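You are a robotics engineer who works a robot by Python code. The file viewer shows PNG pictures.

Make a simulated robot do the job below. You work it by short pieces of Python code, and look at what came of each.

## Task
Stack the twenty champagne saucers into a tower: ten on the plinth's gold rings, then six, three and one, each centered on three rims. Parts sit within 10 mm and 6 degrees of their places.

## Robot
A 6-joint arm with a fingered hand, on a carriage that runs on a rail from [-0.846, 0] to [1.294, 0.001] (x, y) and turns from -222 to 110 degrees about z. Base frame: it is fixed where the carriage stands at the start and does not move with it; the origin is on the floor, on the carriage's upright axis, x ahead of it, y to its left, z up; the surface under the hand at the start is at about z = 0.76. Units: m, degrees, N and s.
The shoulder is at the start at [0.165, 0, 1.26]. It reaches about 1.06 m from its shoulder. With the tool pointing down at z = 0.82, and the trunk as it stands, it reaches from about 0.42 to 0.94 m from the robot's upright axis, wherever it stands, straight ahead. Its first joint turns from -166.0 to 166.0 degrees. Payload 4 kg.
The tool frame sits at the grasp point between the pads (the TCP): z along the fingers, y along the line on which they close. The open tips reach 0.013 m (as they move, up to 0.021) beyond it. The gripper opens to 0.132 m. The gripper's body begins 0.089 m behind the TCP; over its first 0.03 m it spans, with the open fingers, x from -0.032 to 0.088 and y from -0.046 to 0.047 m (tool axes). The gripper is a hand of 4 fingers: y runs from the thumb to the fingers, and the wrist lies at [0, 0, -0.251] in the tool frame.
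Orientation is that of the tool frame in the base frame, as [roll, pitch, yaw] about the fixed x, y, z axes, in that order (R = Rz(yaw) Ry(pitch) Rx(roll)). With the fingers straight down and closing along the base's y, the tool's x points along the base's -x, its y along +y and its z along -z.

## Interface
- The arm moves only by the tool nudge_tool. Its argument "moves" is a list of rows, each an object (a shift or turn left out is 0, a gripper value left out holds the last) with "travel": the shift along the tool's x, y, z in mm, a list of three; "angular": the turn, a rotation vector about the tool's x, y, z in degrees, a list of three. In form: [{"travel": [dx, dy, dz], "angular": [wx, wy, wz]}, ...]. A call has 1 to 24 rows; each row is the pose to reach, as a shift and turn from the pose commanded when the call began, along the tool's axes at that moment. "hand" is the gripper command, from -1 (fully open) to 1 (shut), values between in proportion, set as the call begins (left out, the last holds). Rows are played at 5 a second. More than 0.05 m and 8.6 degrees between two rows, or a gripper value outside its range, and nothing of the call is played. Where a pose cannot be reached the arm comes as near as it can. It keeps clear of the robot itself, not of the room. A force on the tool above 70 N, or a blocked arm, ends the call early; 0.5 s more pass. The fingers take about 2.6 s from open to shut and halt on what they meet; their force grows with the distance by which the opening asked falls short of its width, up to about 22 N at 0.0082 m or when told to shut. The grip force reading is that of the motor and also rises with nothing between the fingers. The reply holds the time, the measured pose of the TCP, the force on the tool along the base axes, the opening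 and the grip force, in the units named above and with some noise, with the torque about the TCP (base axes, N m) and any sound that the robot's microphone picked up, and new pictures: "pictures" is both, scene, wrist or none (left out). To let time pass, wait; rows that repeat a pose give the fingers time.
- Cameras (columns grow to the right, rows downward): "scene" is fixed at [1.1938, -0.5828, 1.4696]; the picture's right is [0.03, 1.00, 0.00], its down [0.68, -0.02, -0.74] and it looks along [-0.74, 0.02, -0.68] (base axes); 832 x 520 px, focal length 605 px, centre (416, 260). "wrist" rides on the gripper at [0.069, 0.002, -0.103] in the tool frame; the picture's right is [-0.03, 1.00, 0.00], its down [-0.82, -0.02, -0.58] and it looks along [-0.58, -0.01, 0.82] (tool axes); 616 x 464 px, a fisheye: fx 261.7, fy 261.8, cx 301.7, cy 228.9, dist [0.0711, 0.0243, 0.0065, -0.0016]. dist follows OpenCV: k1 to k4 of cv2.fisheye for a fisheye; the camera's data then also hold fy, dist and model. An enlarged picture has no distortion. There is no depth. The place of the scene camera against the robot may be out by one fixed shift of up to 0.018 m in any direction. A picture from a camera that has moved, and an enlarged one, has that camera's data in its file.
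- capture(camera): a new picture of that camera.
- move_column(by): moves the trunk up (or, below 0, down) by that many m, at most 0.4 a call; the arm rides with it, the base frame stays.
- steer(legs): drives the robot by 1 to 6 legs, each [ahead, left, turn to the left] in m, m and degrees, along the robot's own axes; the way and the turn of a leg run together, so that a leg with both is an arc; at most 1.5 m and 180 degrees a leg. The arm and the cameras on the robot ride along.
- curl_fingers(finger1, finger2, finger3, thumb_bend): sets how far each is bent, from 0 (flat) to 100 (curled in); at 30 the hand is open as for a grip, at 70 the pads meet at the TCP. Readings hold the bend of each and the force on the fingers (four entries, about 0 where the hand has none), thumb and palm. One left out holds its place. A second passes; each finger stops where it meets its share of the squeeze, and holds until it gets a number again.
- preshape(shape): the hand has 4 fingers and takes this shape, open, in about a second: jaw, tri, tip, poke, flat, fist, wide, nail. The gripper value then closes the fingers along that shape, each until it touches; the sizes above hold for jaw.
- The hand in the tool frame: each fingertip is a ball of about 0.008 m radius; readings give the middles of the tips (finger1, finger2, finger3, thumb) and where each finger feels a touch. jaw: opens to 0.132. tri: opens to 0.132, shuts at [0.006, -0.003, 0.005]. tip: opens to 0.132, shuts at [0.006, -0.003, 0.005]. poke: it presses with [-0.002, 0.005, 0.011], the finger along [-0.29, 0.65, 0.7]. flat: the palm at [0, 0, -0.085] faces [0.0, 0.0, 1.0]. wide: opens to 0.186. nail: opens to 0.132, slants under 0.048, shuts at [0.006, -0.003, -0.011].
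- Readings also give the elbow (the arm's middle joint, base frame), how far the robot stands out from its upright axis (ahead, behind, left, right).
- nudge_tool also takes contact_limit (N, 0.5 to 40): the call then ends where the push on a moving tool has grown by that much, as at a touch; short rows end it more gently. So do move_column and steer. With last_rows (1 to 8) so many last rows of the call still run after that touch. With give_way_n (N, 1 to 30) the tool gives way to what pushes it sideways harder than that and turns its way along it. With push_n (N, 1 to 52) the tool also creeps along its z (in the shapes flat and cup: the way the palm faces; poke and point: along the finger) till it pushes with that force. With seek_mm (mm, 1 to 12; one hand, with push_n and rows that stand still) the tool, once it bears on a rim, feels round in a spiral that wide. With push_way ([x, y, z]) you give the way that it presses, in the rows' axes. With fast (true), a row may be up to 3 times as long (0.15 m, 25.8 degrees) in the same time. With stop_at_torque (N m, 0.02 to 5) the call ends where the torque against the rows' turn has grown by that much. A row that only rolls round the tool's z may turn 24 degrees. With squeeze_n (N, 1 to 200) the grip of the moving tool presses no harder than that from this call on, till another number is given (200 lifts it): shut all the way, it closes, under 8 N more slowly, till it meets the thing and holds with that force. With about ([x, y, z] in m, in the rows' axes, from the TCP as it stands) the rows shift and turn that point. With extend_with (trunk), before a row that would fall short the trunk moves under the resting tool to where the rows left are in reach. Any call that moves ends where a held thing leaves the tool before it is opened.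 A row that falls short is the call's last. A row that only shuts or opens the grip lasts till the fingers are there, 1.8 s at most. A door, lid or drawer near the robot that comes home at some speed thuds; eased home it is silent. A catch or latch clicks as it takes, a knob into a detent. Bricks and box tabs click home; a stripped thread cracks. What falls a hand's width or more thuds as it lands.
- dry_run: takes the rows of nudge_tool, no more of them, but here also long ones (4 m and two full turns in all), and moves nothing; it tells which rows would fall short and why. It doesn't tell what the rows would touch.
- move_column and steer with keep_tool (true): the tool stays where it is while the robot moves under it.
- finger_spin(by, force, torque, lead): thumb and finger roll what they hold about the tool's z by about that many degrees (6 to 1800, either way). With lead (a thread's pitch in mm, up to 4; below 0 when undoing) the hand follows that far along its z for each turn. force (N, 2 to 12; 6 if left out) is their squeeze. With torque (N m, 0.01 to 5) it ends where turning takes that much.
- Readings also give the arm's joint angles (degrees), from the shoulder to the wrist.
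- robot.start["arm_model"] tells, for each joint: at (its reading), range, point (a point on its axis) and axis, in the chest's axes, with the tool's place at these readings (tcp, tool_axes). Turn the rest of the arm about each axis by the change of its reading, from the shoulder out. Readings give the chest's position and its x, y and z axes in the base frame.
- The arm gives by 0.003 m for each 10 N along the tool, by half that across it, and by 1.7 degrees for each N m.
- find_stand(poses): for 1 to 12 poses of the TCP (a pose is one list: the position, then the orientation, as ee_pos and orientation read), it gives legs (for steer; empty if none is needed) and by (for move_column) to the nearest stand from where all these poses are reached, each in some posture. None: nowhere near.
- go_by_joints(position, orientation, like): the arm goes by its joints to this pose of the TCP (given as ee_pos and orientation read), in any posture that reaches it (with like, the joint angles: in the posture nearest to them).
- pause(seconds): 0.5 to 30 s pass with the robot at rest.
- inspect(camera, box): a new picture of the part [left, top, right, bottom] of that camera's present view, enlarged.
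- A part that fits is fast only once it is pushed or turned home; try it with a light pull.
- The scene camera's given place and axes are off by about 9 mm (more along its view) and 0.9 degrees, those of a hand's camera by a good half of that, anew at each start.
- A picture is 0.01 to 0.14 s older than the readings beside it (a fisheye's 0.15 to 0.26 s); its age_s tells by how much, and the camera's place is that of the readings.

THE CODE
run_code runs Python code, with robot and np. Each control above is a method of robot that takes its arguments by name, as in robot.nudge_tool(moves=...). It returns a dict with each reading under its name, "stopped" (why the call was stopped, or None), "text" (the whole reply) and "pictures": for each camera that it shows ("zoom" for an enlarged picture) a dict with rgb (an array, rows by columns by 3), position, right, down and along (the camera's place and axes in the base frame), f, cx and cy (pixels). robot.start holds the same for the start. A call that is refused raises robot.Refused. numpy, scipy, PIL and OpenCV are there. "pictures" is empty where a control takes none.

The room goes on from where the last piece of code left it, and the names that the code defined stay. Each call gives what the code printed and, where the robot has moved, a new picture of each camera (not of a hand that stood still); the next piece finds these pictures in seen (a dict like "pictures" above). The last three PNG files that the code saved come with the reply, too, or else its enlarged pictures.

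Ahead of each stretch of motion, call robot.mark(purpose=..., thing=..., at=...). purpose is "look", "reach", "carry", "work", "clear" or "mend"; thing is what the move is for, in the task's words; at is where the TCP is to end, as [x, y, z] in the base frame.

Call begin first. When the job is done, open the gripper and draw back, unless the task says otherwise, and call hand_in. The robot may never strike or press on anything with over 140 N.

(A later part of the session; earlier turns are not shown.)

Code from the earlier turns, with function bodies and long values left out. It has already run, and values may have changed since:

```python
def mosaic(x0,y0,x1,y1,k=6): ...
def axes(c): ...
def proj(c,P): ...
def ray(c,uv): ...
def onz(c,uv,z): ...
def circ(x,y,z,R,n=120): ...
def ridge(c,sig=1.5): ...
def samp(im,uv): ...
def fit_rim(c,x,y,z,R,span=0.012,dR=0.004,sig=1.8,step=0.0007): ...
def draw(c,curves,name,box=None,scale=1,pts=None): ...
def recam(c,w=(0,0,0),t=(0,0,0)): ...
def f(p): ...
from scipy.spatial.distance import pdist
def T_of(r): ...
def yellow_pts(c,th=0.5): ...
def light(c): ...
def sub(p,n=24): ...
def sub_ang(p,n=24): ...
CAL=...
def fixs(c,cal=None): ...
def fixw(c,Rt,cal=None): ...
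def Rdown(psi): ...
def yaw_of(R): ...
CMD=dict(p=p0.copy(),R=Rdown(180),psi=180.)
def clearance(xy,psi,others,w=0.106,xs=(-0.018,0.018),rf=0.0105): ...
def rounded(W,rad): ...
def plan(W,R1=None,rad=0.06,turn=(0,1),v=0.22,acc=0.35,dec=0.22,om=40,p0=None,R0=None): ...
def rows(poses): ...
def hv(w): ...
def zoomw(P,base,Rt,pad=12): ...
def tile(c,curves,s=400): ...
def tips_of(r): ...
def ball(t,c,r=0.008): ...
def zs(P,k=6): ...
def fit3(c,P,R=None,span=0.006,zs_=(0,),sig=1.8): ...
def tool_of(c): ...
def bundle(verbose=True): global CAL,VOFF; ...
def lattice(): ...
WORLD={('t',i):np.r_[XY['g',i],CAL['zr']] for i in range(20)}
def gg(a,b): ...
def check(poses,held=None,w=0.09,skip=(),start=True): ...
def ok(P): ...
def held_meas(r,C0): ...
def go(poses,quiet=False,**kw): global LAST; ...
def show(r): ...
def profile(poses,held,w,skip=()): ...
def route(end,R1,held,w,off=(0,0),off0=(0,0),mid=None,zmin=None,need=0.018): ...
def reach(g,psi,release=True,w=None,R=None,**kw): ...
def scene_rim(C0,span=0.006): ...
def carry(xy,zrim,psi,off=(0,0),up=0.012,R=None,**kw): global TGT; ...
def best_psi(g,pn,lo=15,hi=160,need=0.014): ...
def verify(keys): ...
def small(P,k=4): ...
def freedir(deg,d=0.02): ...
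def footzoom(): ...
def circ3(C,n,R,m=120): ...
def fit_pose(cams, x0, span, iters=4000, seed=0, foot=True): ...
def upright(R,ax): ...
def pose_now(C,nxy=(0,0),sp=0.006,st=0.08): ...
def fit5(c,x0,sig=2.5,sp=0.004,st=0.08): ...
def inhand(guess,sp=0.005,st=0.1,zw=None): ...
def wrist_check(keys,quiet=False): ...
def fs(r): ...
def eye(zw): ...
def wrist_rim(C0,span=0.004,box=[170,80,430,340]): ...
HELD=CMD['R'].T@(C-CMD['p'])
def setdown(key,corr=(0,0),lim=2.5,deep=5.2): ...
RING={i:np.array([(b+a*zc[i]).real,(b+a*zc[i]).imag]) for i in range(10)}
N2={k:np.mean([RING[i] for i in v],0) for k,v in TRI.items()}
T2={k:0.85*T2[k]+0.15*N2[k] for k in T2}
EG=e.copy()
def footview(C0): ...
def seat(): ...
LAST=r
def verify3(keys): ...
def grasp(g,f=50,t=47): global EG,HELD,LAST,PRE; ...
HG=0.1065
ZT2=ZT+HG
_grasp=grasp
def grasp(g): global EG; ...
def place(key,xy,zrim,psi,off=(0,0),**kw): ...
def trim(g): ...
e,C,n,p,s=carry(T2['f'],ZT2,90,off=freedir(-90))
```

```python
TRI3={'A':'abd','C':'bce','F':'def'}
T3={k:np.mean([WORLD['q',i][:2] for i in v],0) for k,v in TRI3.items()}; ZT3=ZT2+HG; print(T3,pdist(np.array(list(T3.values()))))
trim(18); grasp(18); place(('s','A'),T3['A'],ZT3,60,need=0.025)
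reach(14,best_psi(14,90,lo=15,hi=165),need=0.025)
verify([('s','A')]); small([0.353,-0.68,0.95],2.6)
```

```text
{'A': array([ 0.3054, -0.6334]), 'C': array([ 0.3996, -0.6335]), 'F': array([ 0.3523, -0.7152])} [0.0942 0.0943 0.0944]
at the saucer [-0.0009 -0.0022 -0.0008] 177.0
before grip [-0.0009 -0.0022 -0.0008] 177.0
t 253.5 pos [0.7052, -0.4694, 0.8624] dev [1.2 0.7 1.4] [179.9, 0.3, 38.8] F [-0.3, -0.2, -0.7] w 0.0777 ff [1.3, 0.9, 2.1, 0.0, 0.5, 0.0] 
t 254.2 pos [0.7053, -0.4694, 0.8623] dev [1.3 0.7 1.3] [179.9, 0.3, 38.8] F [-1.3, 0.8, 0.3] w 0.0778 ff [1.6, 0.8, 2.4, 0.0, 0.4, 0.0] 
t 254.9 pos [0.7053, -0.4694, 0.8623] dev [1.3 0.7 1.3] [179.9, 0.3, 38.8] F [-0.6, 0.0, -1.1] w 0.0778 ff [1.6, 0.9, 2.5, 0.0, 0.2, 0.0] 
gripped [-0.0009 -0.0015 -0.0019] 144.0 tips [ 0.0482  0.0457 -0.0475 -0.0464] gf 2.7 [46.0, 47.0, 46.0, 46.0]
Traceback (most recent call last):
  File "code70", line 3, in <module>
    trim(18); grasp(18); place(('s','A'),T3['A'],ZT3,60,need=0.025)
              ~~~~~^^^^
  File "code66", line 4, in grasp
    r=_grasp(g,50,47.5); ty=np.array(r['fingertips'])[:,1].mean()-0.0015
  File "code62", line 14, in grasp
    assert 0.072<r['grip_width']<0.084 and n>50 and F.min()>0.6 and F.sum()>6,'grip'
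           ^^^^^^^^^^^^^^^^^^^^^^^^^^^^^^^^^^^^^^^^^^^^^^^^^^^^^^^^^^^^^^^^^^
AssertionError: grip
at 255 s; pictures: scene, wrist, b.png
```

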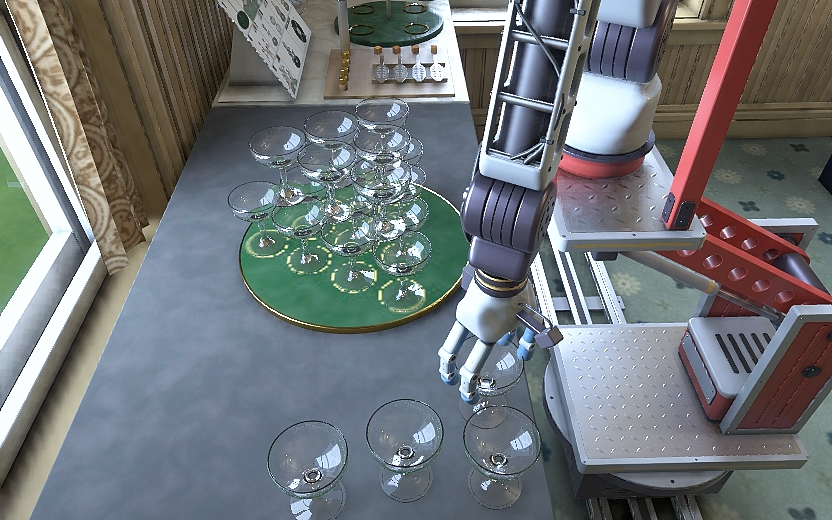

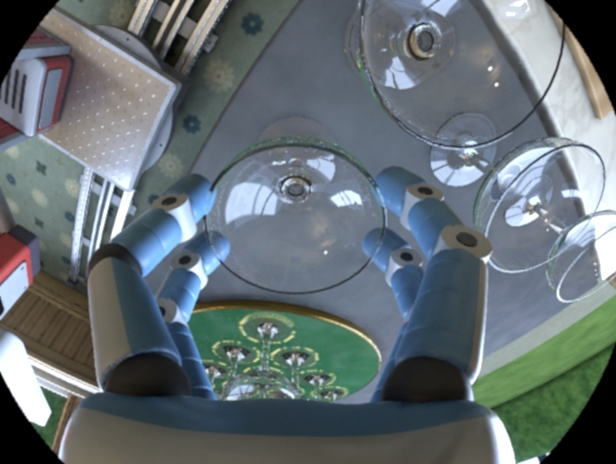

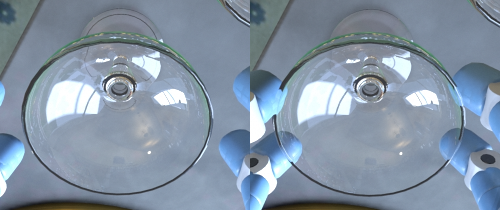

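```python
def firm(f=50.5,t=48.3):
    global LAST,EG
    r=robot.curl_fingers(finger1=f,finger2=f,finger3=f,thumb_bend=t); show(r); LAST=r
    e,C,n,zw,pts=wrist_rim(CMD['p']+CMD['R']@HELD); print('gripped',e,n); EG=e.copy(); HELD[:2]=e[:2]
    F=np.array(r['finger forces'])[[0,1,2,4]]; assert F.min()>0.8 and 6.5<F.sum()<17,'grip'
firm()
place(('s','A'),T3['A'],ZT3,60,need=0.025)
reach(14,best_psi(14,90,lo=15,hi=165),need=0.025)
verify([('s','A')]); small([0.353,-0.68,0.95],2.6)
```

```text
t 255.8 pos [0.7053, -0.4694, 0.8621] dev [1.3 0.7 1.1] [179.9, 0.3, 38.8] F [0.2, 0.5, -0.2] w 0.0762 ff [2.1, 1.9, 1.1, 0.0, 3.0, 0.0] 
gripped [-0.001  -0.0002 -0.0017] 142.0
route z 1.127 r 0.10 rows 20 start [0.0184 0.0239] end [0.1029 0.013 ]
t 260.1 pos [0.3058, -0.6324, 1.0974] dev [-0.3  0.3 -0.1] [180.0, -0.2, 59.9] F [0.1, -0.6, -1.1] w 0.0754 ff [2.1, 2.0, 1.2, 0.0, 2.5, 0.0] 
held [-0.0022  0.0001 -0.0002] 131.0 wrist err [-0.0017 -0.0005] scene err [-0.0017 -0.    ] 73.0
moved in hand [-1.2  0.3  1.5]
t 262.3 pos [0.3078, -0.6322, 1.0842] dev [0.  0.3 0. ] [-179.9, -0.1, 59.9] F [-0.1, 0.7, 0.4] w 0.0753 ff [2.2, 1.9, 1.1, 0.0, 2.7, 0.1] stopped in row 9: 
touch at -1.3 mm from the expected height
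glass 14 psi 75 clear 0.0262
route z 1.124 r 0.10 rows 23 start [0.0064 1.    ] end [0.0084 1.    ]
t 268.1 pos [0.8302, -0.6894, 0.8632] dev [0.5 1.2 2.2] [179.9, -0.2, 75.1] F [0.0, 0.0, 0.2] w 0.1087 ff [0.0, 0.1, 0.1, 0.0, 0.0, 0.0] 
('s', 'A') err vs target [2.8 0.2] R 0.0435 n 25
at 268 s; pictures: scene, wrist, b.png, a.png
```

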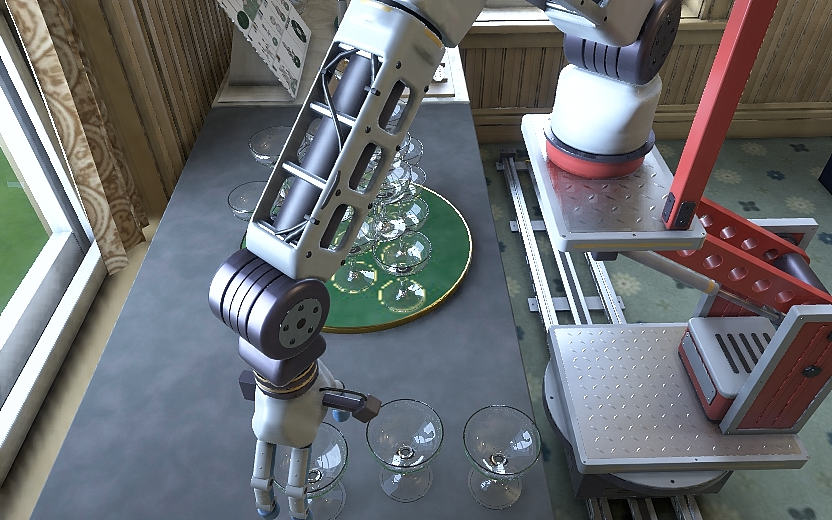

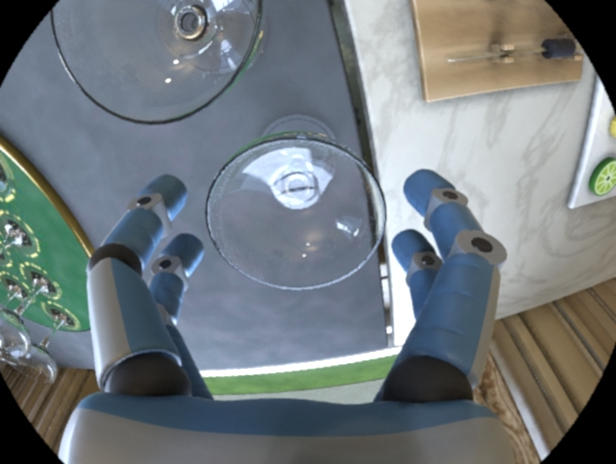

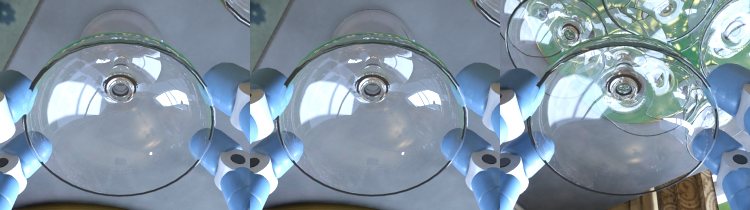

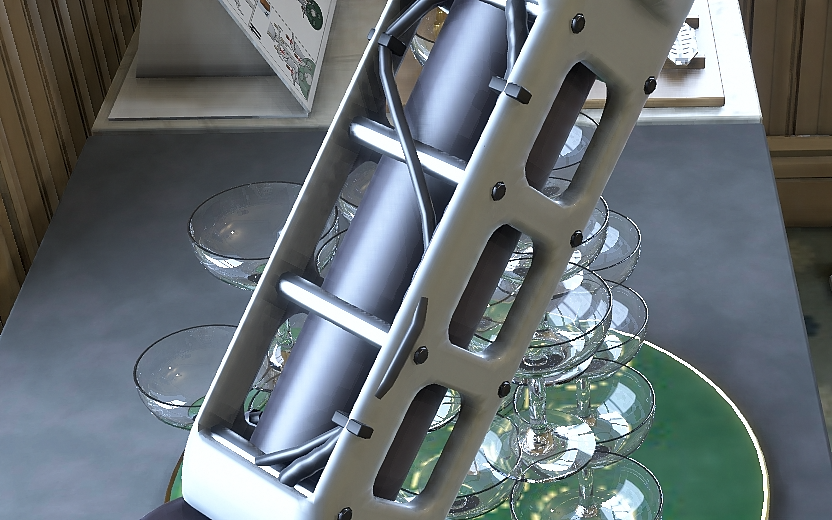

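```python
def grasp(g):
    global EG
    try: r=_grasp(g,50.2,47.8)
    except AssertionError as ex:
        if str(ex)!='grip': raise
        firm(50.6,48.3); r=LAST
    ty=np.array(r['fingertips'])[:,1].mean()-0.0015
    if abs(EG[2]-(PRE[2]-0.0013))>0.0016 or abs(EG[1]-ty)>0.0015:
        EG=np.array([np.clip(PRE[0],-0.0015,0.0015),ty,PRE[2]-0.001]); HELD[:2]=EG[:2]; print('fit doubtful, using',EG)
trim(14); grasp(14)
offF=np.array(freedir(-60,0.003))
e,C,n,p,s=carry(T3['F']+offF,ZT3,90,off=freedir(-60),need=0.025); print('moved in hand',((e-EG)*1000).round(1))
verify([('s','A')]); footview(CMD['p']+CMD['R']@HELD)
```

```text
at the saucer [ 0.0015 -0.0005 -0.0001] 112.0
before grip [ 0.0015 -0.0005 -0.0001] 112.0
t 269.3 pos [0.8303, -0.6894, 0.8633] dev [0.6 1.2 2.3] [179.9, -0.2, 75.1] F [-0.3, 1.0, -0.7] w 0.0806 ff [1.1, 0.3, 0.9, 0.0, 0.0, 0.0] 
t 270.0 pos [0.8302, -0.6894, 0.863] dev [0.5 1.2 2. ] [179.9, -0.2, 75.1] F [-0.6, -0.5, 0.4] w 0.0777 ff [2.0, 1.3, 1.8, 0.1, 1.7, 0.0] 
t 270.7 pos [0.8303, -0.6894, 0.8631] dev [0.6 1.2 2.1] [179.9, -0.2, 75.1] F [-0.6, -0.2, -0.1] w 0.0777 ff [2.0, 1.5, 1.8, 0.1, 1.9, 0.0] 
gripped [ 0.0013  0.     -0.0025] 87.0 tips [ 0.0477  0.0459 -0.045  -0.0455] gf 3.0 [46.0, 46.0, 48.0, 47.0]
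route z 1.127 r 0.10 rows 21 start [0.026  0.0213] end [0.0132 0.0083]
t 275.2 pos [0.354, -0.7196, 1.0977] dev [ 0.3 -0.5  0.2] [180.0, -0.1, 89.8] F [0.0, -0.6, -1.5] w 0.0774 ff [2.1, 1.7, 2.1, 0.0, 1.7, 0.0] 
held [ 0.001   0.0003 -0.0027] 85.0 wrist err [-0.0009  0.0009] scene err [-0.0018 -0.0009] 72.0
moved in hand [-0.3  0.3 -0.2]
('s', 'A') err vs target [2.8 0.9] R 0.0440 n 179
at 275 s; pictures: scene, wrist, b.png, a.png
```

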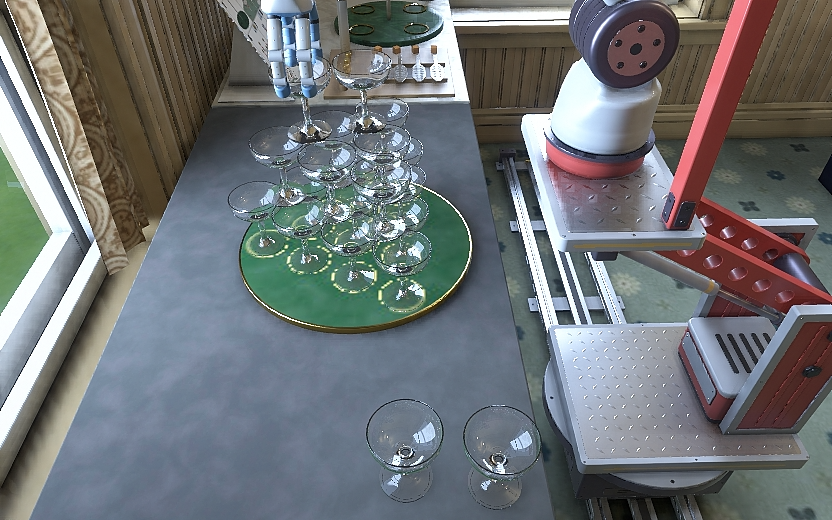

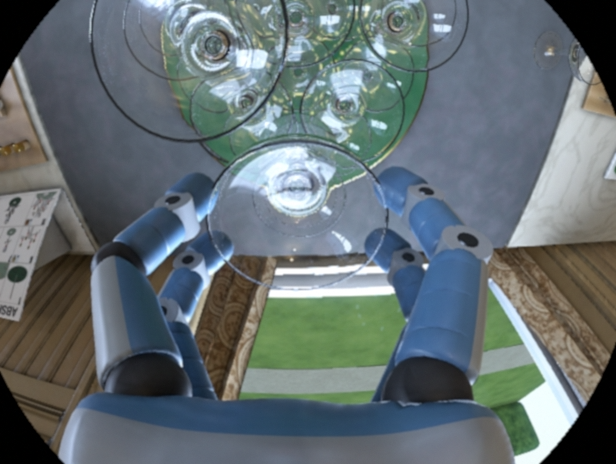

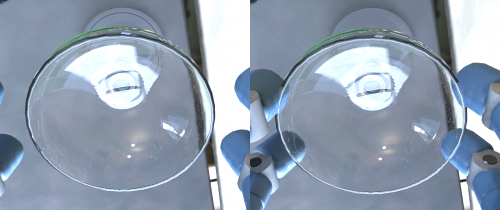

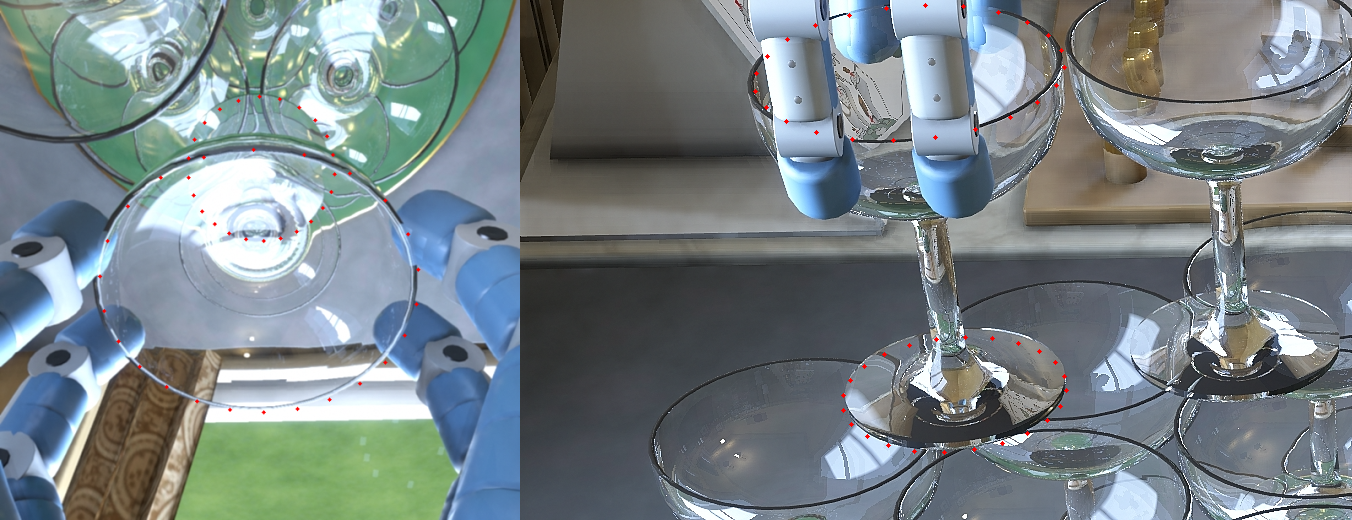

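```python
TGT=np.r_[T3['F']+[0.0003,-0.0003],ZT3]
setdown(('s','F'),corr=(0.001,0.0004))
reach(16,best_psi(16,30,lo=15,hi=165),need=0.025)
verify([('s','A'),('s','F')]); small([0.353,-0.68,0.95],2.6)
```

```text
t 277.3 pos [0.3524, -0.7165, 1.0864] dev [-1.1 -0.1  0. ] [180.0, -0.1, 89.8] F [0.5, -0.3, 1.4] w 0.0774 ff [2.0, 1.5, 1.9, 0.0, 1.8, 0.1] stopped in row 8: 
touch at 0.9 mm from the expected height
glass 16 psi 60 clear 0.0304
route z 1.126 r 0.10 rows 21 start [0.0072 1.    ] end [0.0084 1.    ]
t 282.6 pos [0.8035, -0.5823, 0.8608] dev [-0.3 -1.2 -0.2] [179.7, -0.3, 59.9] F [1.4, 0.0, -0.9] w 0.1088 ff [0.0, 0.1, 0.1, 0.0, 0.1, 0.0] 
('s', 'A') err vs target [0. 0.] R 0.0440 n 179
('s', 'F') err vs target [-0.4  0.9] R 0.0440 n 175
at 283 s; pictures: scene, wrist, a.png
```

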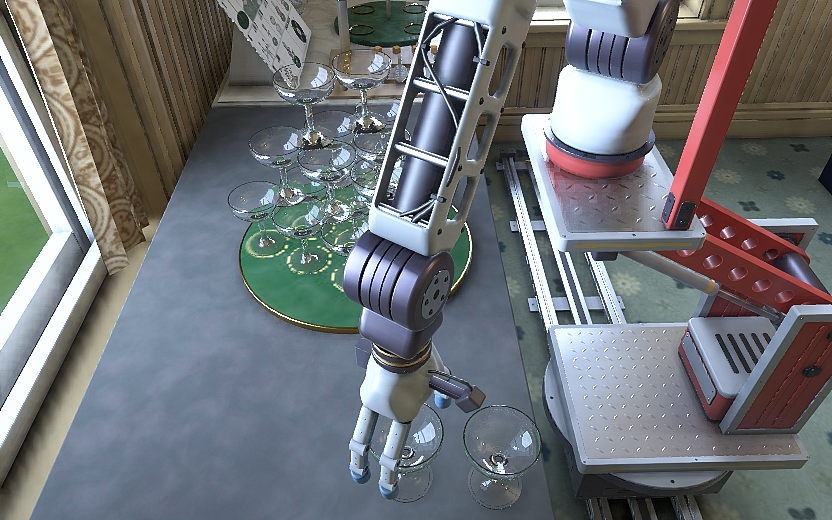

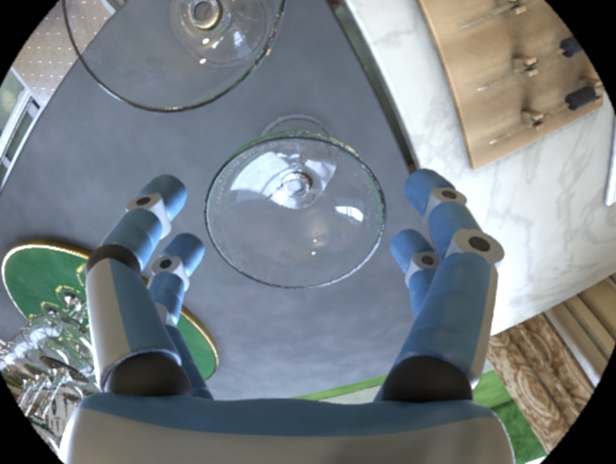

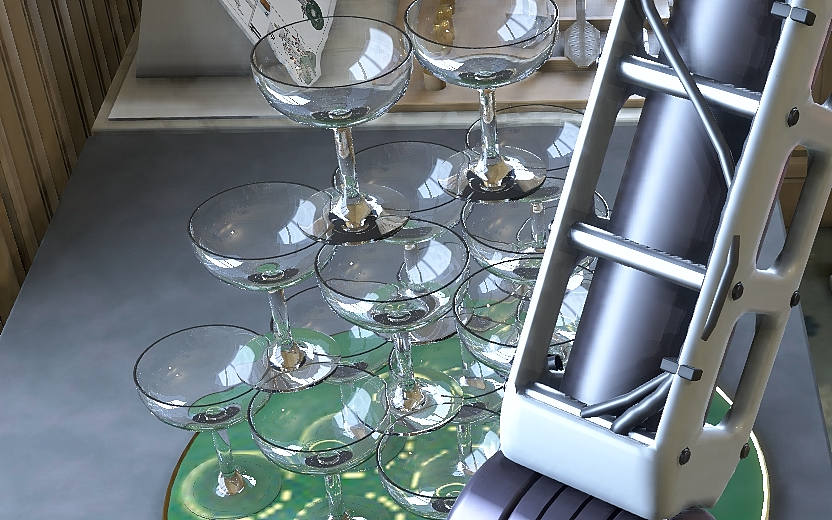

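```python
TC=T3['C']+[0.0022,0.0002]; print([np.hypot(*(TC-WORLD[k][:2])) for k in(('s','A'),('s','F'))])
trim(16); grasp(16); place(('s','C'),TC,ZT3,30,off=freedir(30),need=0.025)
reach(19,45,need=0.025)
verify([('s','A'),('s','F'),('s','C')]); small([0.353,-0.68,0.97],2.4)
```

```text
[np.float64(0.09360767113977732), np.float64(0.09521339801276245)]
at the saucer [ 0.0018 -0.0008  0.0002] 129.0
before grip [ 0.0018 -0.0008  0.0002] 130.0
t 283.9 pos [0.8033, -0.5821, 0.8609] dev [-0.5 -1.  -0.1] [179.7, -0.3, 59.9] F [-0.8, -0.4, 0.3] w 0.079 ff [0.8, 0.5, 1.1, 0.1, 0.2, 0.0] 
t 284.6 pos [0.8035, -0.5821, 0.8608] dev [-0.3 -1.  -0.2] [179.7, -0.3, 60.0] F [-0.4, -0.2, -0.3] w 0.078 ff [1.7, 2.4, 3.1, 0.0, 1.1, 0.0] 
gripped [ 0.0015 -0.0012 -0.0025] 114.0 tips [ 0.0466  0.0451 -0.0467 -0.0458] gf 4.7 [46.0, 48.0, 47.0, 48.0]
route z 1.127 r 0.10 rows 19 start [0.0299 0.0204] end [0.0071 0.0047]
t 288.7 pos [0.4012, -0.6361, 1.0975] dev [ 0.1 -1.1  0. ] [-179.9, -0.2, 30.1] F [-0.4, 0.2, -2.1] w 0.0775 ff [1.7, 2.5, 2.8, 0.0, 1.1, 0.1] 
held [ 0.0011 -0.0011 -0.0025] 114.0 wrist err [-0.0013  0.0006] scene err [-0.0011 -0.0015] 84.0
moved in hand [-0.4  0.1 -0. ]
t 290.9 pos [0.4017, -0.6347, 1.0838] dev [-0.6 -0.5 -0. ] [-179.9, -0.1, 30.1] F [-0.4, 0.7, 0.6] w 0.0774 ff [1.8, 2.4, 3.2, 0.1, 1.1, 0.0] stopped in row 9: 
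touch at -1.7 mm from the expected height
route z 1.114 r 0.10 rows 20 start [0.0075 1.    ] end [0.0084 1.    ]
t 296.1 pos [0.8172, -0.4692, 0.8637] dev [0.2 0.5 2.7] [180.0, -0.1, 44.9] F [0.2, 0.4, -0.7] w 0.1079 ff [0.0, 0.1, 0.0, 0.0, 0.1, 0.0] 
('s', 'A') err vs target [ 0. -0.] R 0.0440 n 180
('s', 'F') err vs target [-0.  0.] R 0.0440 n 173
('s', 'C') err vs target [-1.3 -1.3] R 0.0441 n 178
at 296 s; pictures: scene, wrist, b.png, a.png
```

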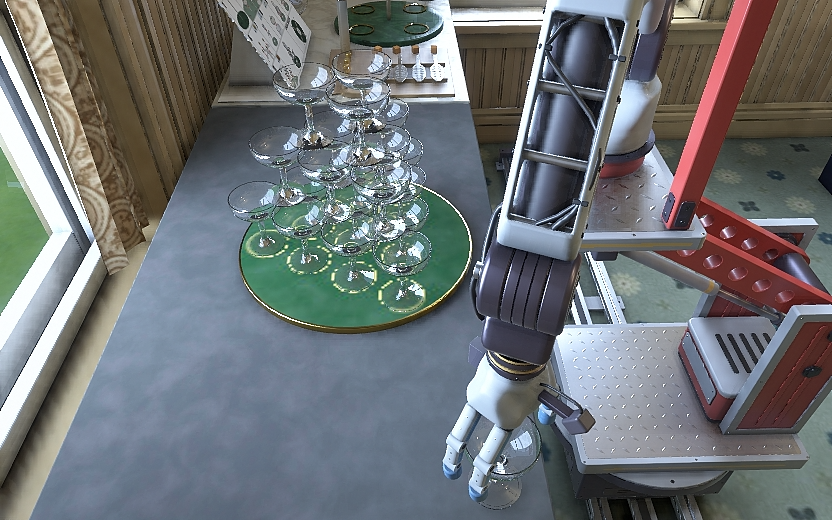

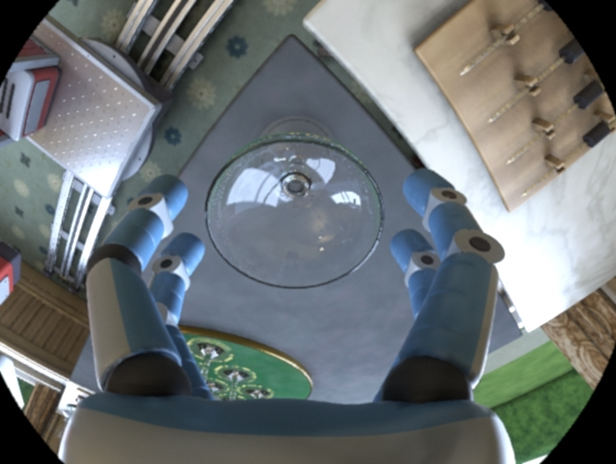

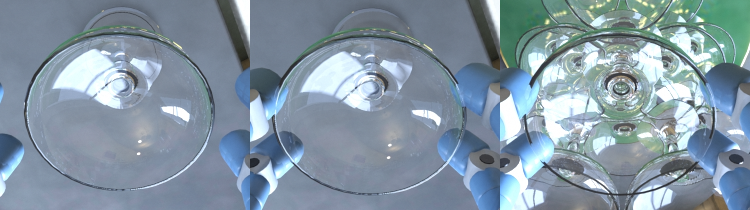

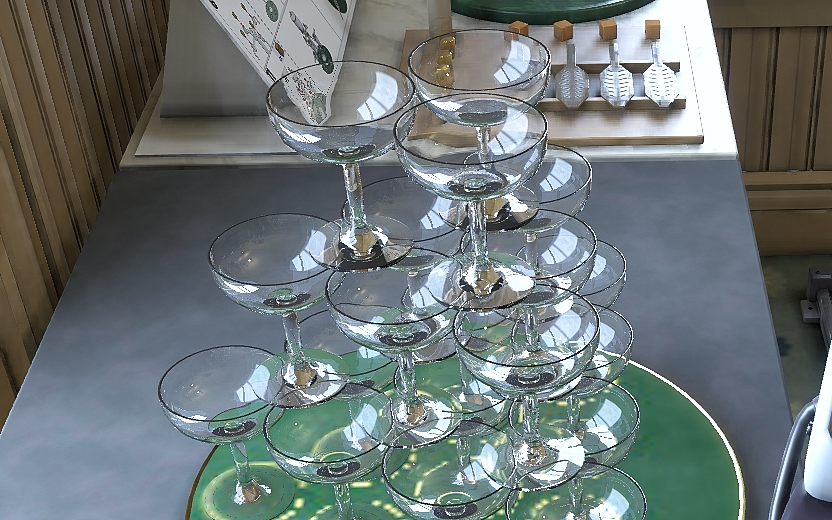

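```python
T4=np.mean([WORLD['s',k][:2] for k in 'ACF'],0); ZT4=ZT3+HG; print(T4,RING[5]); T4=0.7*T4+0.3*RING[5]
trim(19); grasp(19)
e,C,n,p,s=carry(T4,ZT4,60,need=0.025); print('moved in hand',((e-EG)*1000).round(1)); footview(CMD['p']+CMD['R']@HELD)
```

```text
[ 0.3536 -0.6606] [ 0.353 -0.66 ]
at the saucer [-0.0004 -0.0018  0.0023] 166.0
t 296.5 pos [0.8165, -0.4692, 0.86] dev [ 0.7 -0.1  1.8] [179.9, -0.1, 44.9] F [-0.7, -0.4, -0.2] w 0.1079 ff [0.0, 0.0, 0.0, 0.1, 0.0, 0.1] 
before grip [-0.0001 -0.0016 -0.0003] 165.0
t 297.8 pos [0.8165, -0.4692, 0.86] dev [ 0.7 -0.1  1.8] [179.9, -0.1, 44.9] F [-0.2, -0.1, 0.7] w 0.0792 ff [0.5, 0.6, 0.4, 0.0, 0.4, 0.1] 
t 298.5 pos [0.8165, -0.4692, 0.8597] dev [ 0.7 -0.1  1.5] [179.9, -0.1, 44.9] F [-0.5, -0.2, -0.4] w 0.0764 ff [3.0, 3.5, 2.8, 0.0, 3.9, 0.1] 
gripped [ 0.0003 -0.0013 -0.0028] 131.0 tips [ 0.0457  0.0466 -0.0439 -0.0456] gf 6.8 [47.0, 47.0, 48.0, 48.0]
route z 1.231 r 0.10 rows 24 start [1. 1.] end [0.1001 0.013 ]
would fall short: row 9, 10, 11, 12, 13, 14, 15, 16, 17, 18, 19, 20, 21, 22, 23, 24 (row 9: the arm would meet the robot's body; short by 0.011 m and 0.0 degrees; another posture of the arm reaches the last pose; with extend_with the robot looks for a place from which the rows are in reach)
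fingertips at the last pose, as now bent (base frame): [[0.403, -0.669, 1.196], [0.385, -0.7, 1.196], [0.307, -0.655, 1.196], [0.323, -0.622, 1.197]]
Traceback (most recent call last):
  File "code75", line 3, in <module>
    e,C,n,p,s=carry(T4,ZT4,60,need=0.025); print('moved in hand',((e-EG)*1000).round(1)); footview(CMD['p']+CMD['R']@HELD)
              ~~~~~^^^^^^^^^^^^^^^^^^^^^^
  File "code21", line 13, in carry
    P=route(end+[0,0,up],R,HELD,0.08,off=off,**kw); assert ok(P)
                                                           ~~^^^
AssertionError
at 298 s; pictures: scene, wrist, b.png
```

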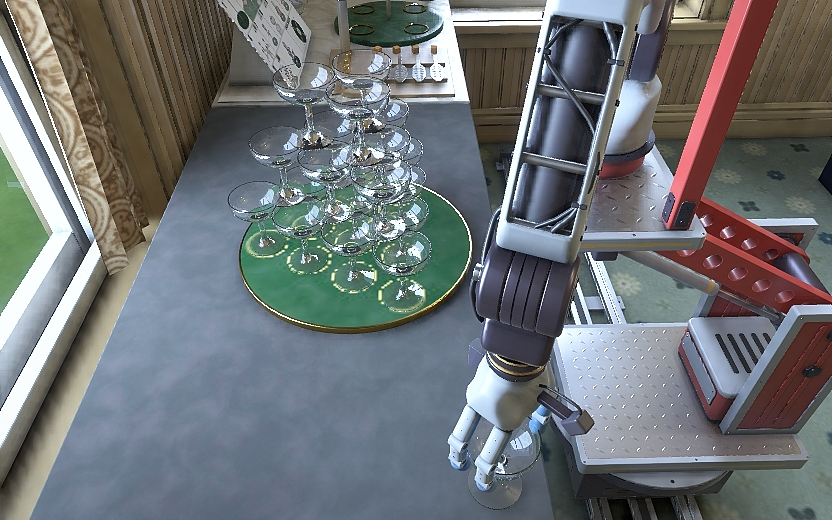

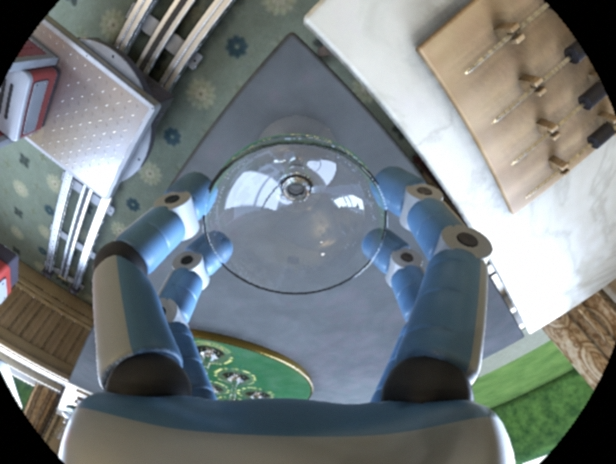

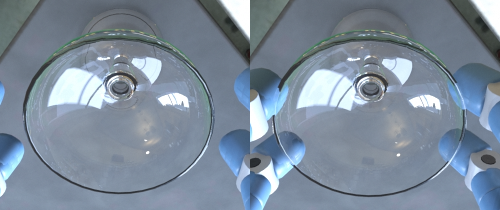

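```python
P=route(np.r_[T4,ZT4]-Rdown(60)@HELD+[0,0,0.012],Rdown(60),HELD,0.08,need=0.025); print([p.round(3) for p,_ in P[6:10]])
cand={}
for name,W,psi in [('diag',[[0.816,-0.475,0.95],[0.62,-0.66,1.235]],60),('diag90',[[0.816,-0.475,0.95],[0.62,-0.66,1.235]],90),('diag2',[[0.816,-0.475,0.92],[0.68,-0.66,1.06],[0.55,-0.66,1.235]],60)]:
    end=np.r_[T4,ZT4]-Rdown(psi)@HELD+[0,0,0.012]
    P=plan(W+[np.r_[end[:2],1.235],end],Rdown(psi),rad=[(0.05,0.08)]+[0.1]*(len(W)-1)+[(0.1,0.02)],turn=(0.03,0.9))
    X,Cl=profile(P,HELD,0.08); cand[name]=P
    print(name,len(P),Cl[:,1].round(3)[-22:],robot.dry_run(moves=rows(P))['text'].split('\n')[0])
```

```text
route z 1.231 r 0.10 rows 24 start [1. 1.] end [0.1001 0.013 ]
[array([ 0.816, -0.469,  1.092]), array([ 0.816, -0.469,  1.135]), array([ 0.813, -0.47 ,  1.178]), array([ 0.792, -0.479,  1.212])]
diag 22 [0.161 0.162 0.136 0.122 0.105 0.09  0.073 0.06  0.05  0.047 0.047 0.046 0.045 0.044 0.042 0.039 0.034 0.029 0.023 0.017 0.015 0.013] every row is in reach
diag90 22 [0.161 0.162 0.136 0.122 0.105 0.089 0.073 0.06  0.05  0.047 0.047 0.046 0.045 0.044 0.042 0.039 0.034 0.029 0.023 0.017 0.015 0.013] every row is in reach
diag2 21 [0.121 0.117 0.116 0.115 0.099 0.084 0.068 0.056 0.046 0.045 0.046 0.047 0.046 0.045 0.042 0.04  0.035 0.03  0.024 0.017 0.015 0.013] every row is in reach
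at 298 s; pictures: scene, wrist
```

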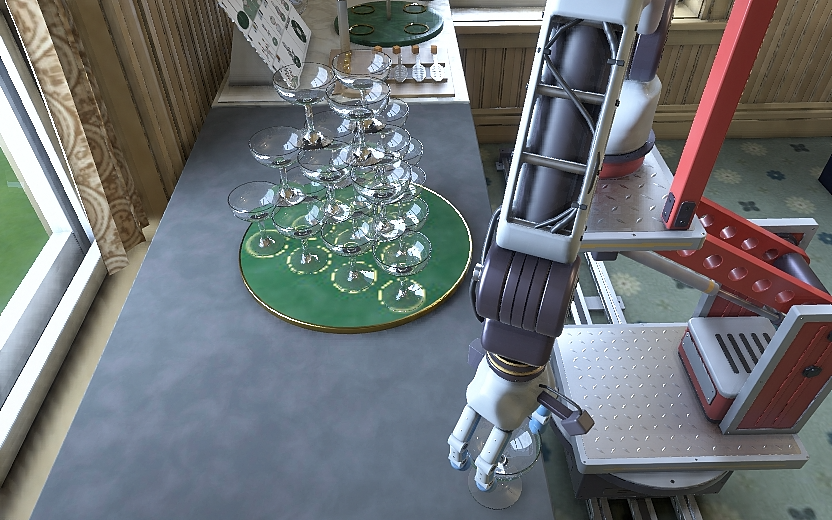

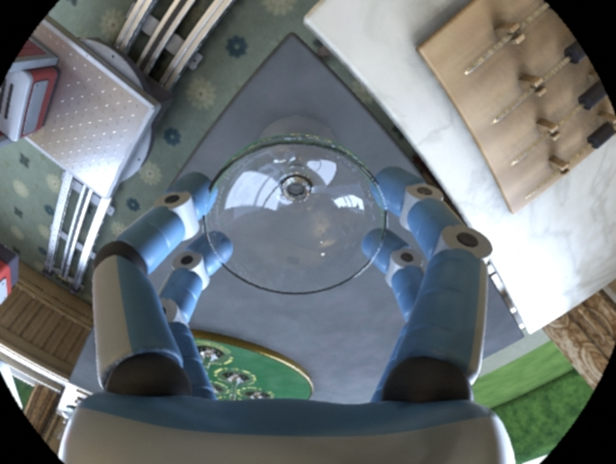

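```python
TGT=np.r_[T4,ZT4]; P=cand['diag']; assert ok(P)
robot.mark(purpose='carry',thing='champagne saucer',at=[float(a) for a in P[-1][0]-[0,0,0.012]])
r=go(P); C0=CMD['p']+CMD['R']@HELD
e,C,n,zw,pts=wrist_rim(C0); print('held',e,n,'moved',((e-EG)*1000).round(1),'err',((C-C0)*1000).round(1))
print(wrist_check([('s','A'),('s','C')])); footview(C0)
```

```text
t 303.2 pos [0.3561, -0.6617, 1.2027] dev [ 1.7 -0.4  1.5] [180.0, 0.0, 60.0] F [-0.6, 0.0, -1.2] w 0.0759 ff [3.5, 3.6, 2.9, 0.0, 3.9, 0.0] 
held [-0.0004 -0.001  -0.0025] 130.0 moved [-0.7  0.3  0.3] err [ 0.3 -0.3 -1.9]
('s', 'A') [2.9 1.2] [ 1.9  0.8 -2.5] 86.0
('s', 'C') [1.1 1.8] [ 1.2  1.  -5. ] 136.0
(array([[ 0.0019,  0.0008, -0.0025],
       [ 0.0012,  0.001 , -0.005 ]]), array([ 0.3547, -0.6608,  1.2017]))
at 303 s; pictures: scene, wrist, a.png
```

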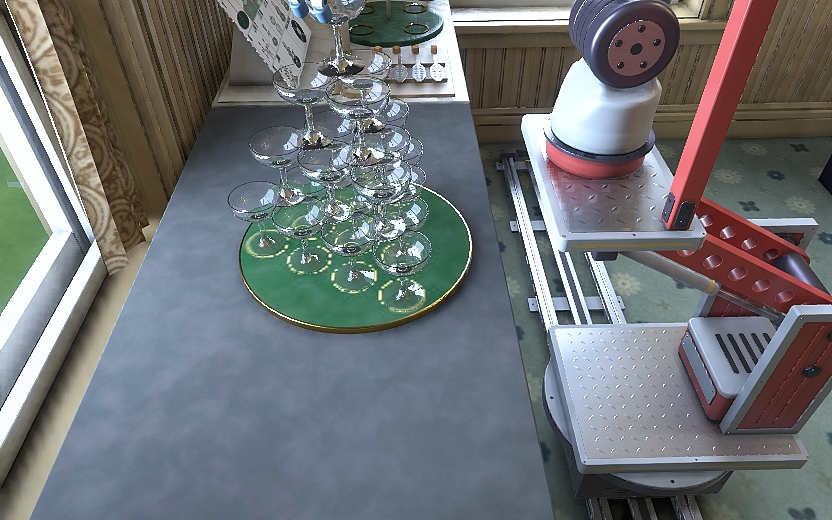

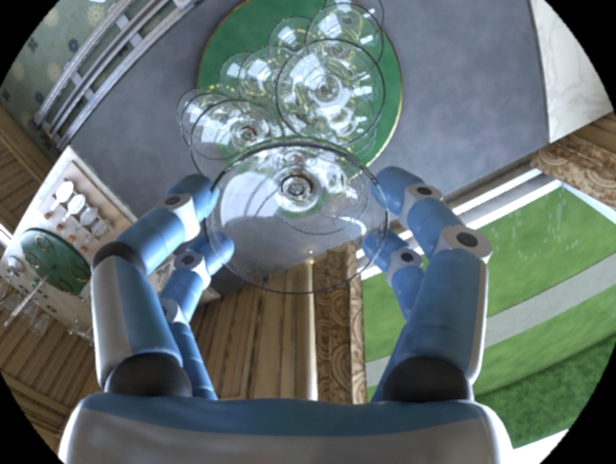

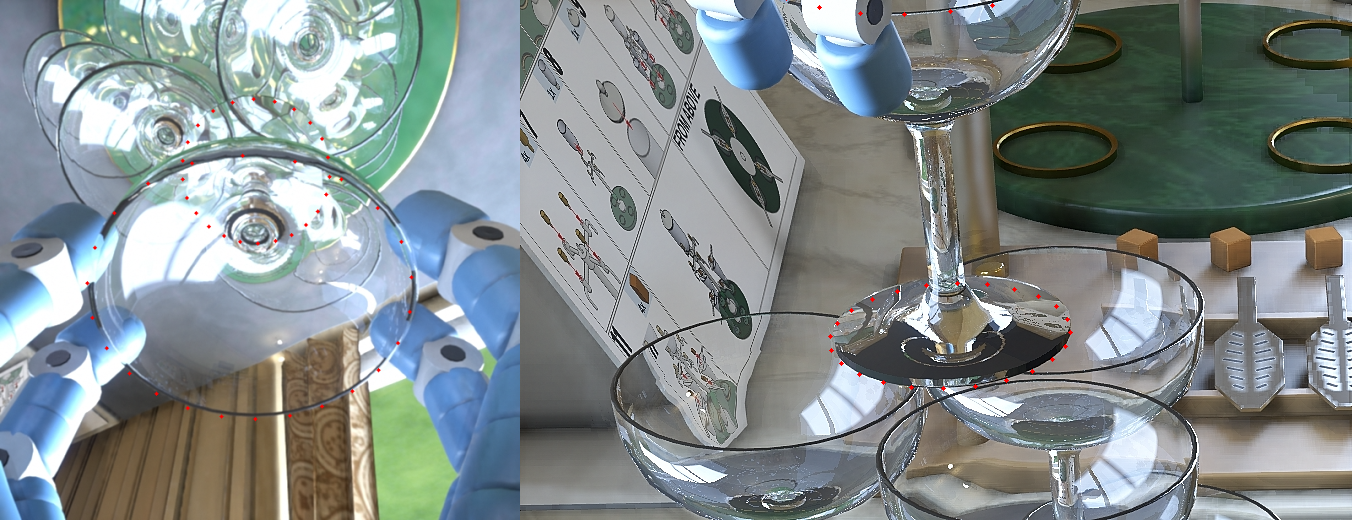

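```python
setdown(('u','T'),corr=(0.0005,0.0004))
fin=np.array([0.13,-0.60,1.25])
P=plan([np.r_[CMD['p'][:2],1.255],fin],rad=[(0.03,0.08)],v=0.18,acc=0.25)
X,Cl=profile(P,None,0.118); print(Cl[:,0].round(3)); assert ok(P) and Cl[:,0].min()>0.008
robot.mark(purpose='clear',thing='champagne saucer',at=[float(a) for a in fin])
go([(CMD['p'],CMD['R'])],hand=hv(0.12))
e,C,n,zw,pts=wrist_rim(WORLD['u','T']); print('top, released',((C-WORLD['u','T'])*1000).round(1),n)
assert n>60 and np.hypot(*(C-WORLD['u','T'])[:2])<0.005
go(P,hand=-1)
small([0.353,-0.68,0.99],1.6)
```

```text
t 305.6 pos [0.3535, -0.6603, 1.1897] dev [-1.4  0.6  0. ] [180.0, 0.1, 60.0] F [-0.1, -0.3, 0.1] w 0.0759 ff [3.4, 3.5, 2.9, 0.1, 4.0, 0.1] stopped in row 9: 
touch at 0.5 mm from the expected height
[0.013 0.013 0.012 0.013 0.015 0.023 0.032 0.035 0.04  0.043 0.045 0.045 0.045 0.045 0.046 0.052 0.062 0.072 0.084 0.093 0.102 0.159 0.161 0.162
 0.162]
t 307.4 pos [0.3535, -0.6604, 1.1896] dev [-1.4  0.5 -0.1] [180.0, 0.1, 60.0] F [0.5, -1.0, 0.1] w 0.1207 ff [0.0, 0.1, 0.0, 0.0, 0.0, 0.0] 
top, released [-1.1  2.4 -2.1] 158.0
t 310.2 pos [0.1298, -0.6015, 1.2497] dev [-0.2 -1.5 -0.3] [180.0, 0.1, 60.1] F [0.9, -0.4, -0.4] w 0.1317 ff [0.0, 0.0, 0.0, 0.0, 0.0, 0.0]
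at 310 s; pictures: scene, wrist, a.png
```

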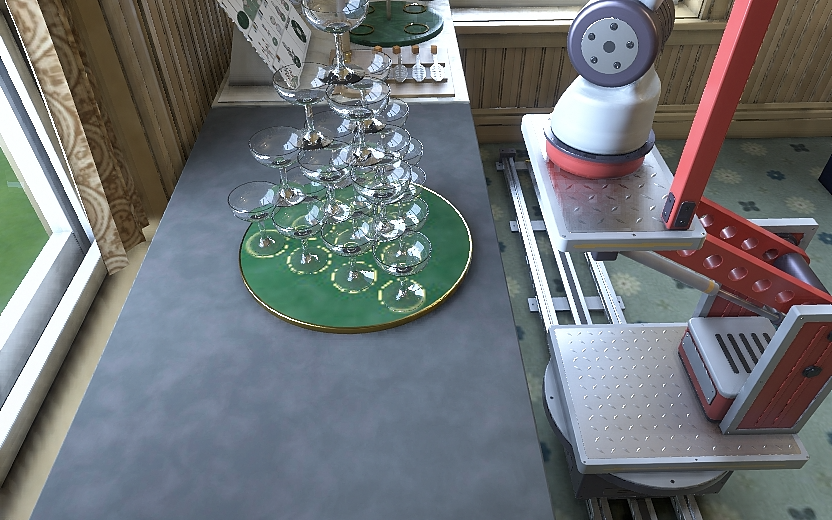

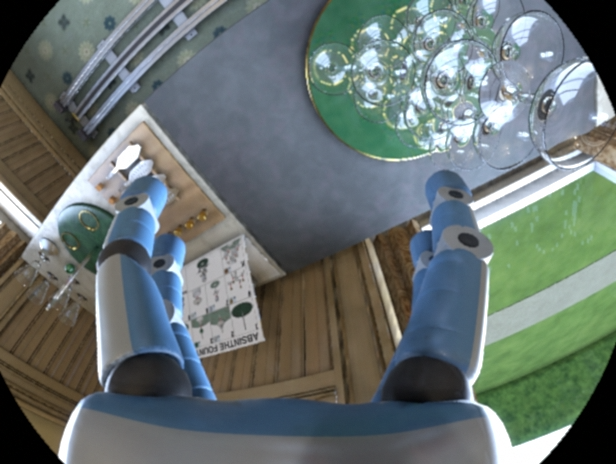

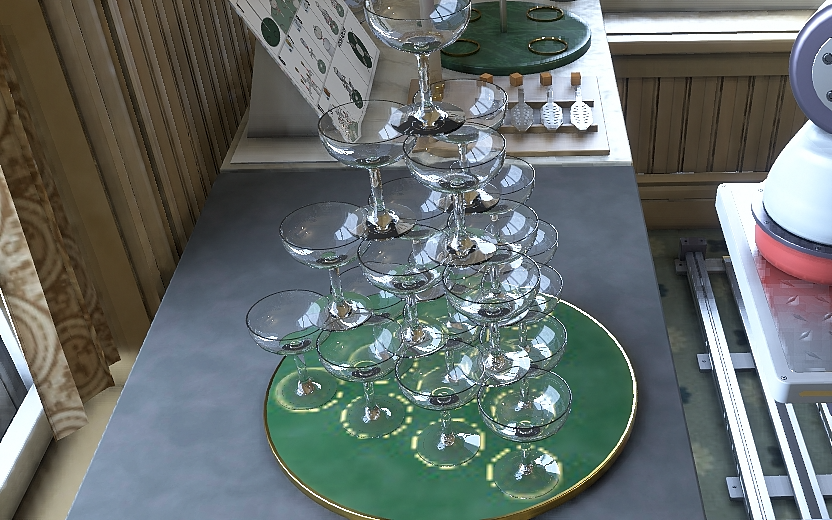

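```python
r=robot.pause(seconds=3); print([l for l in r['text'].split('\n') if 'sound' in l.lower() or 'heard' in l.lower()])
NOM={('p',i):RING[i] for i in range(10)}; NOM.update({('q',k):N2[k] for k in N2}); NOM.update({('s',k):np.mean([N2[j] for j in v],0) for k,v in TRI3.items()}); NOM['u','T']=RING[5]
MF=mosaic(215,0,450,320); cs=fixs(MF); cur=[]
for k,nom in NOM.items():
    p,pts=fit_rim(cs,*WORLD[k],CAL['R'],span=0.005,dR=0.0007,sig=1.5); cur.append(circ(p[0],p[1],WORLD[k][2],p[2],24))
    print(k,'from place %.1f mm'%(np.hypot(*(p[:2]-nom))*1000),'moved %.1f'%(np.hypot(*(p[:2]-WORLD[k][:2]))*1000),'R %.4f n %d'%(p[2],p[3]))
draw(cs,cur,'a.png',scale=0.6); print([k for k in WORLD if k[0]=='t'])
```

```text
[]
('p', 0) from place 4.7 mm moved 0.4 R 0.0444 n 78
('p', 1) from place 1.9 mm moved 0.0 R 0.0440 n 97
('p', 2) from place 1.7 mm moved 0.1 R 0.0442 n 105
('p', 3) from place 3.8 mm moved 0.1 R 0.0441 n 138
('p', 4) from place 7.0 mm moved 2.2 R 0.0432 n 37
('p', 5) from place 2.8 mm moved 2.3 R 0.0453 n 75
('p', 6) from place 1.6 mm moved 0.1 R 0.0443 n 132
('p', 7) from place 3.5 mm moved 3.7 R 0.0442 n 61
('p', 8) from place 4.7 mm moved 0.1 R 0.0442 n 118
('p', 9) from place 4.4 mm moved 0.0 R 0.0441 n 146
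('q', 'a') from place 3.0 mm moved 0.7 R 0.0446 n 91
('q', 'b') from place 1.1 mm moved 0.0 R 0.0441 n 110
('q', 'c') from place 1.3 mm moved 0.1 R 0.0441 n 145
('q', 'd') from place 2.6 mm moved 0.1 R 0.0441 n 78
('q', 'e') from place 1.6 mm moved 0.1 R 0.0441 n 115
('q', 'f') from place 3.1 mm moved 0.0 R 0.0441 n 141
('s', 'A') from place 1.4 mm moved 0.1 R 0.0440 n 132
('s', 'C') from place 1.8 mm moved 0.1 R 0.0440 n 141
('s', 'F') from place 1.6 mm moved 0.1 R 0.0441 n 140
('u', 'T') from place 1.0 mm moved 0.8 R 0.0438 n 85
[]
at 313 s; pictures: scene, wrist, a.png
```

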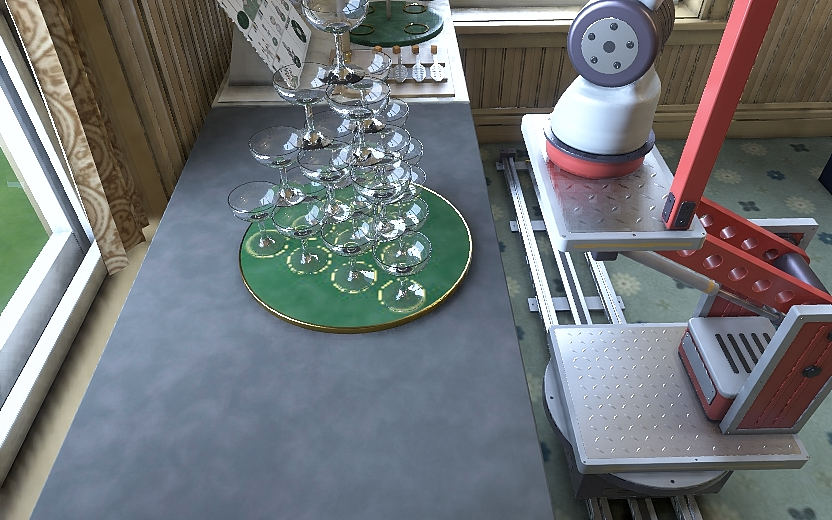

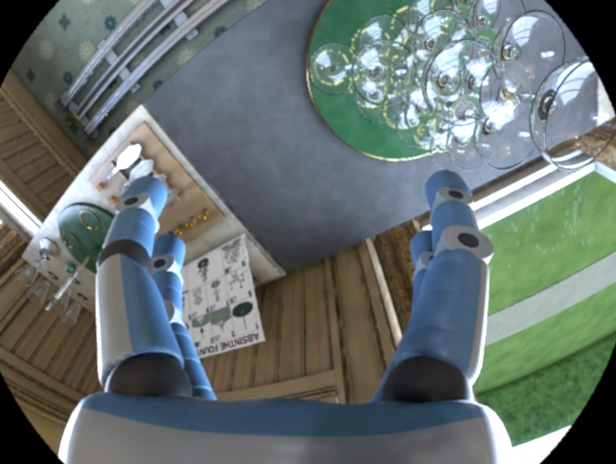

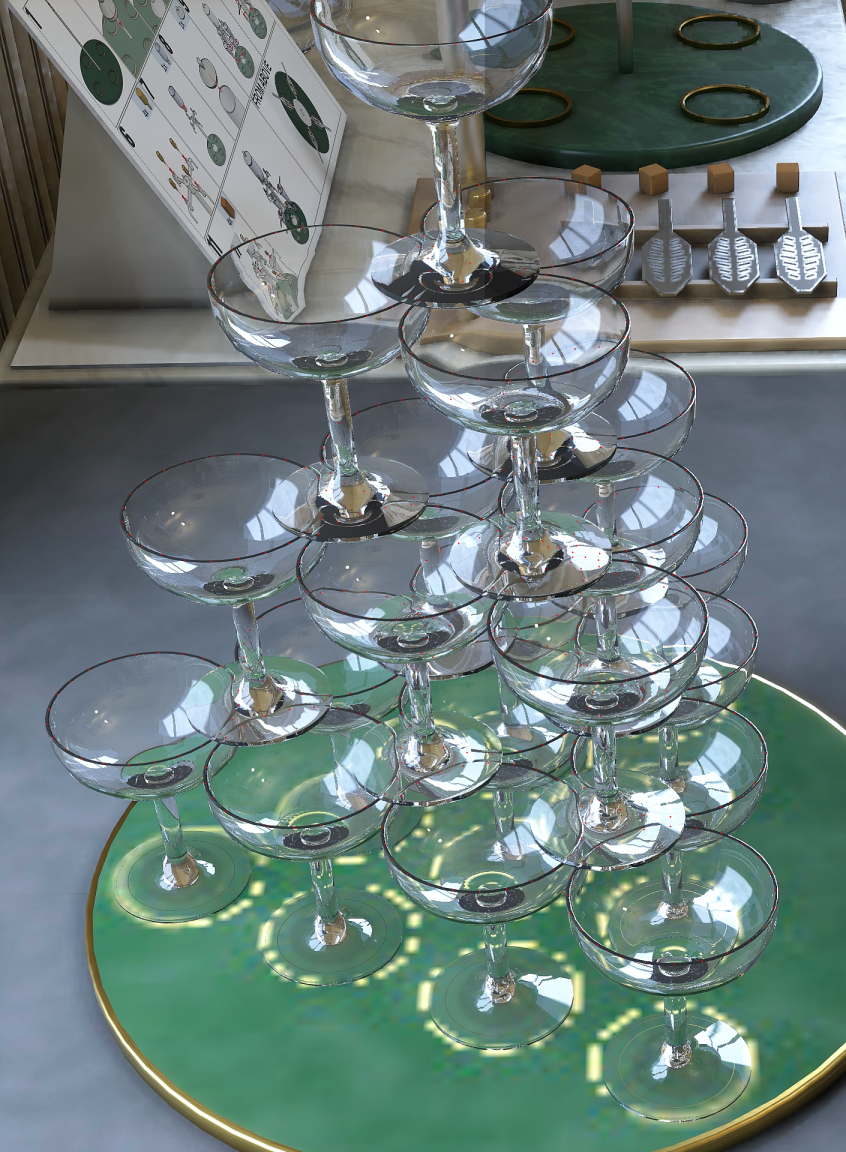

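Request:
hand_in()

```text
Handed in.
```

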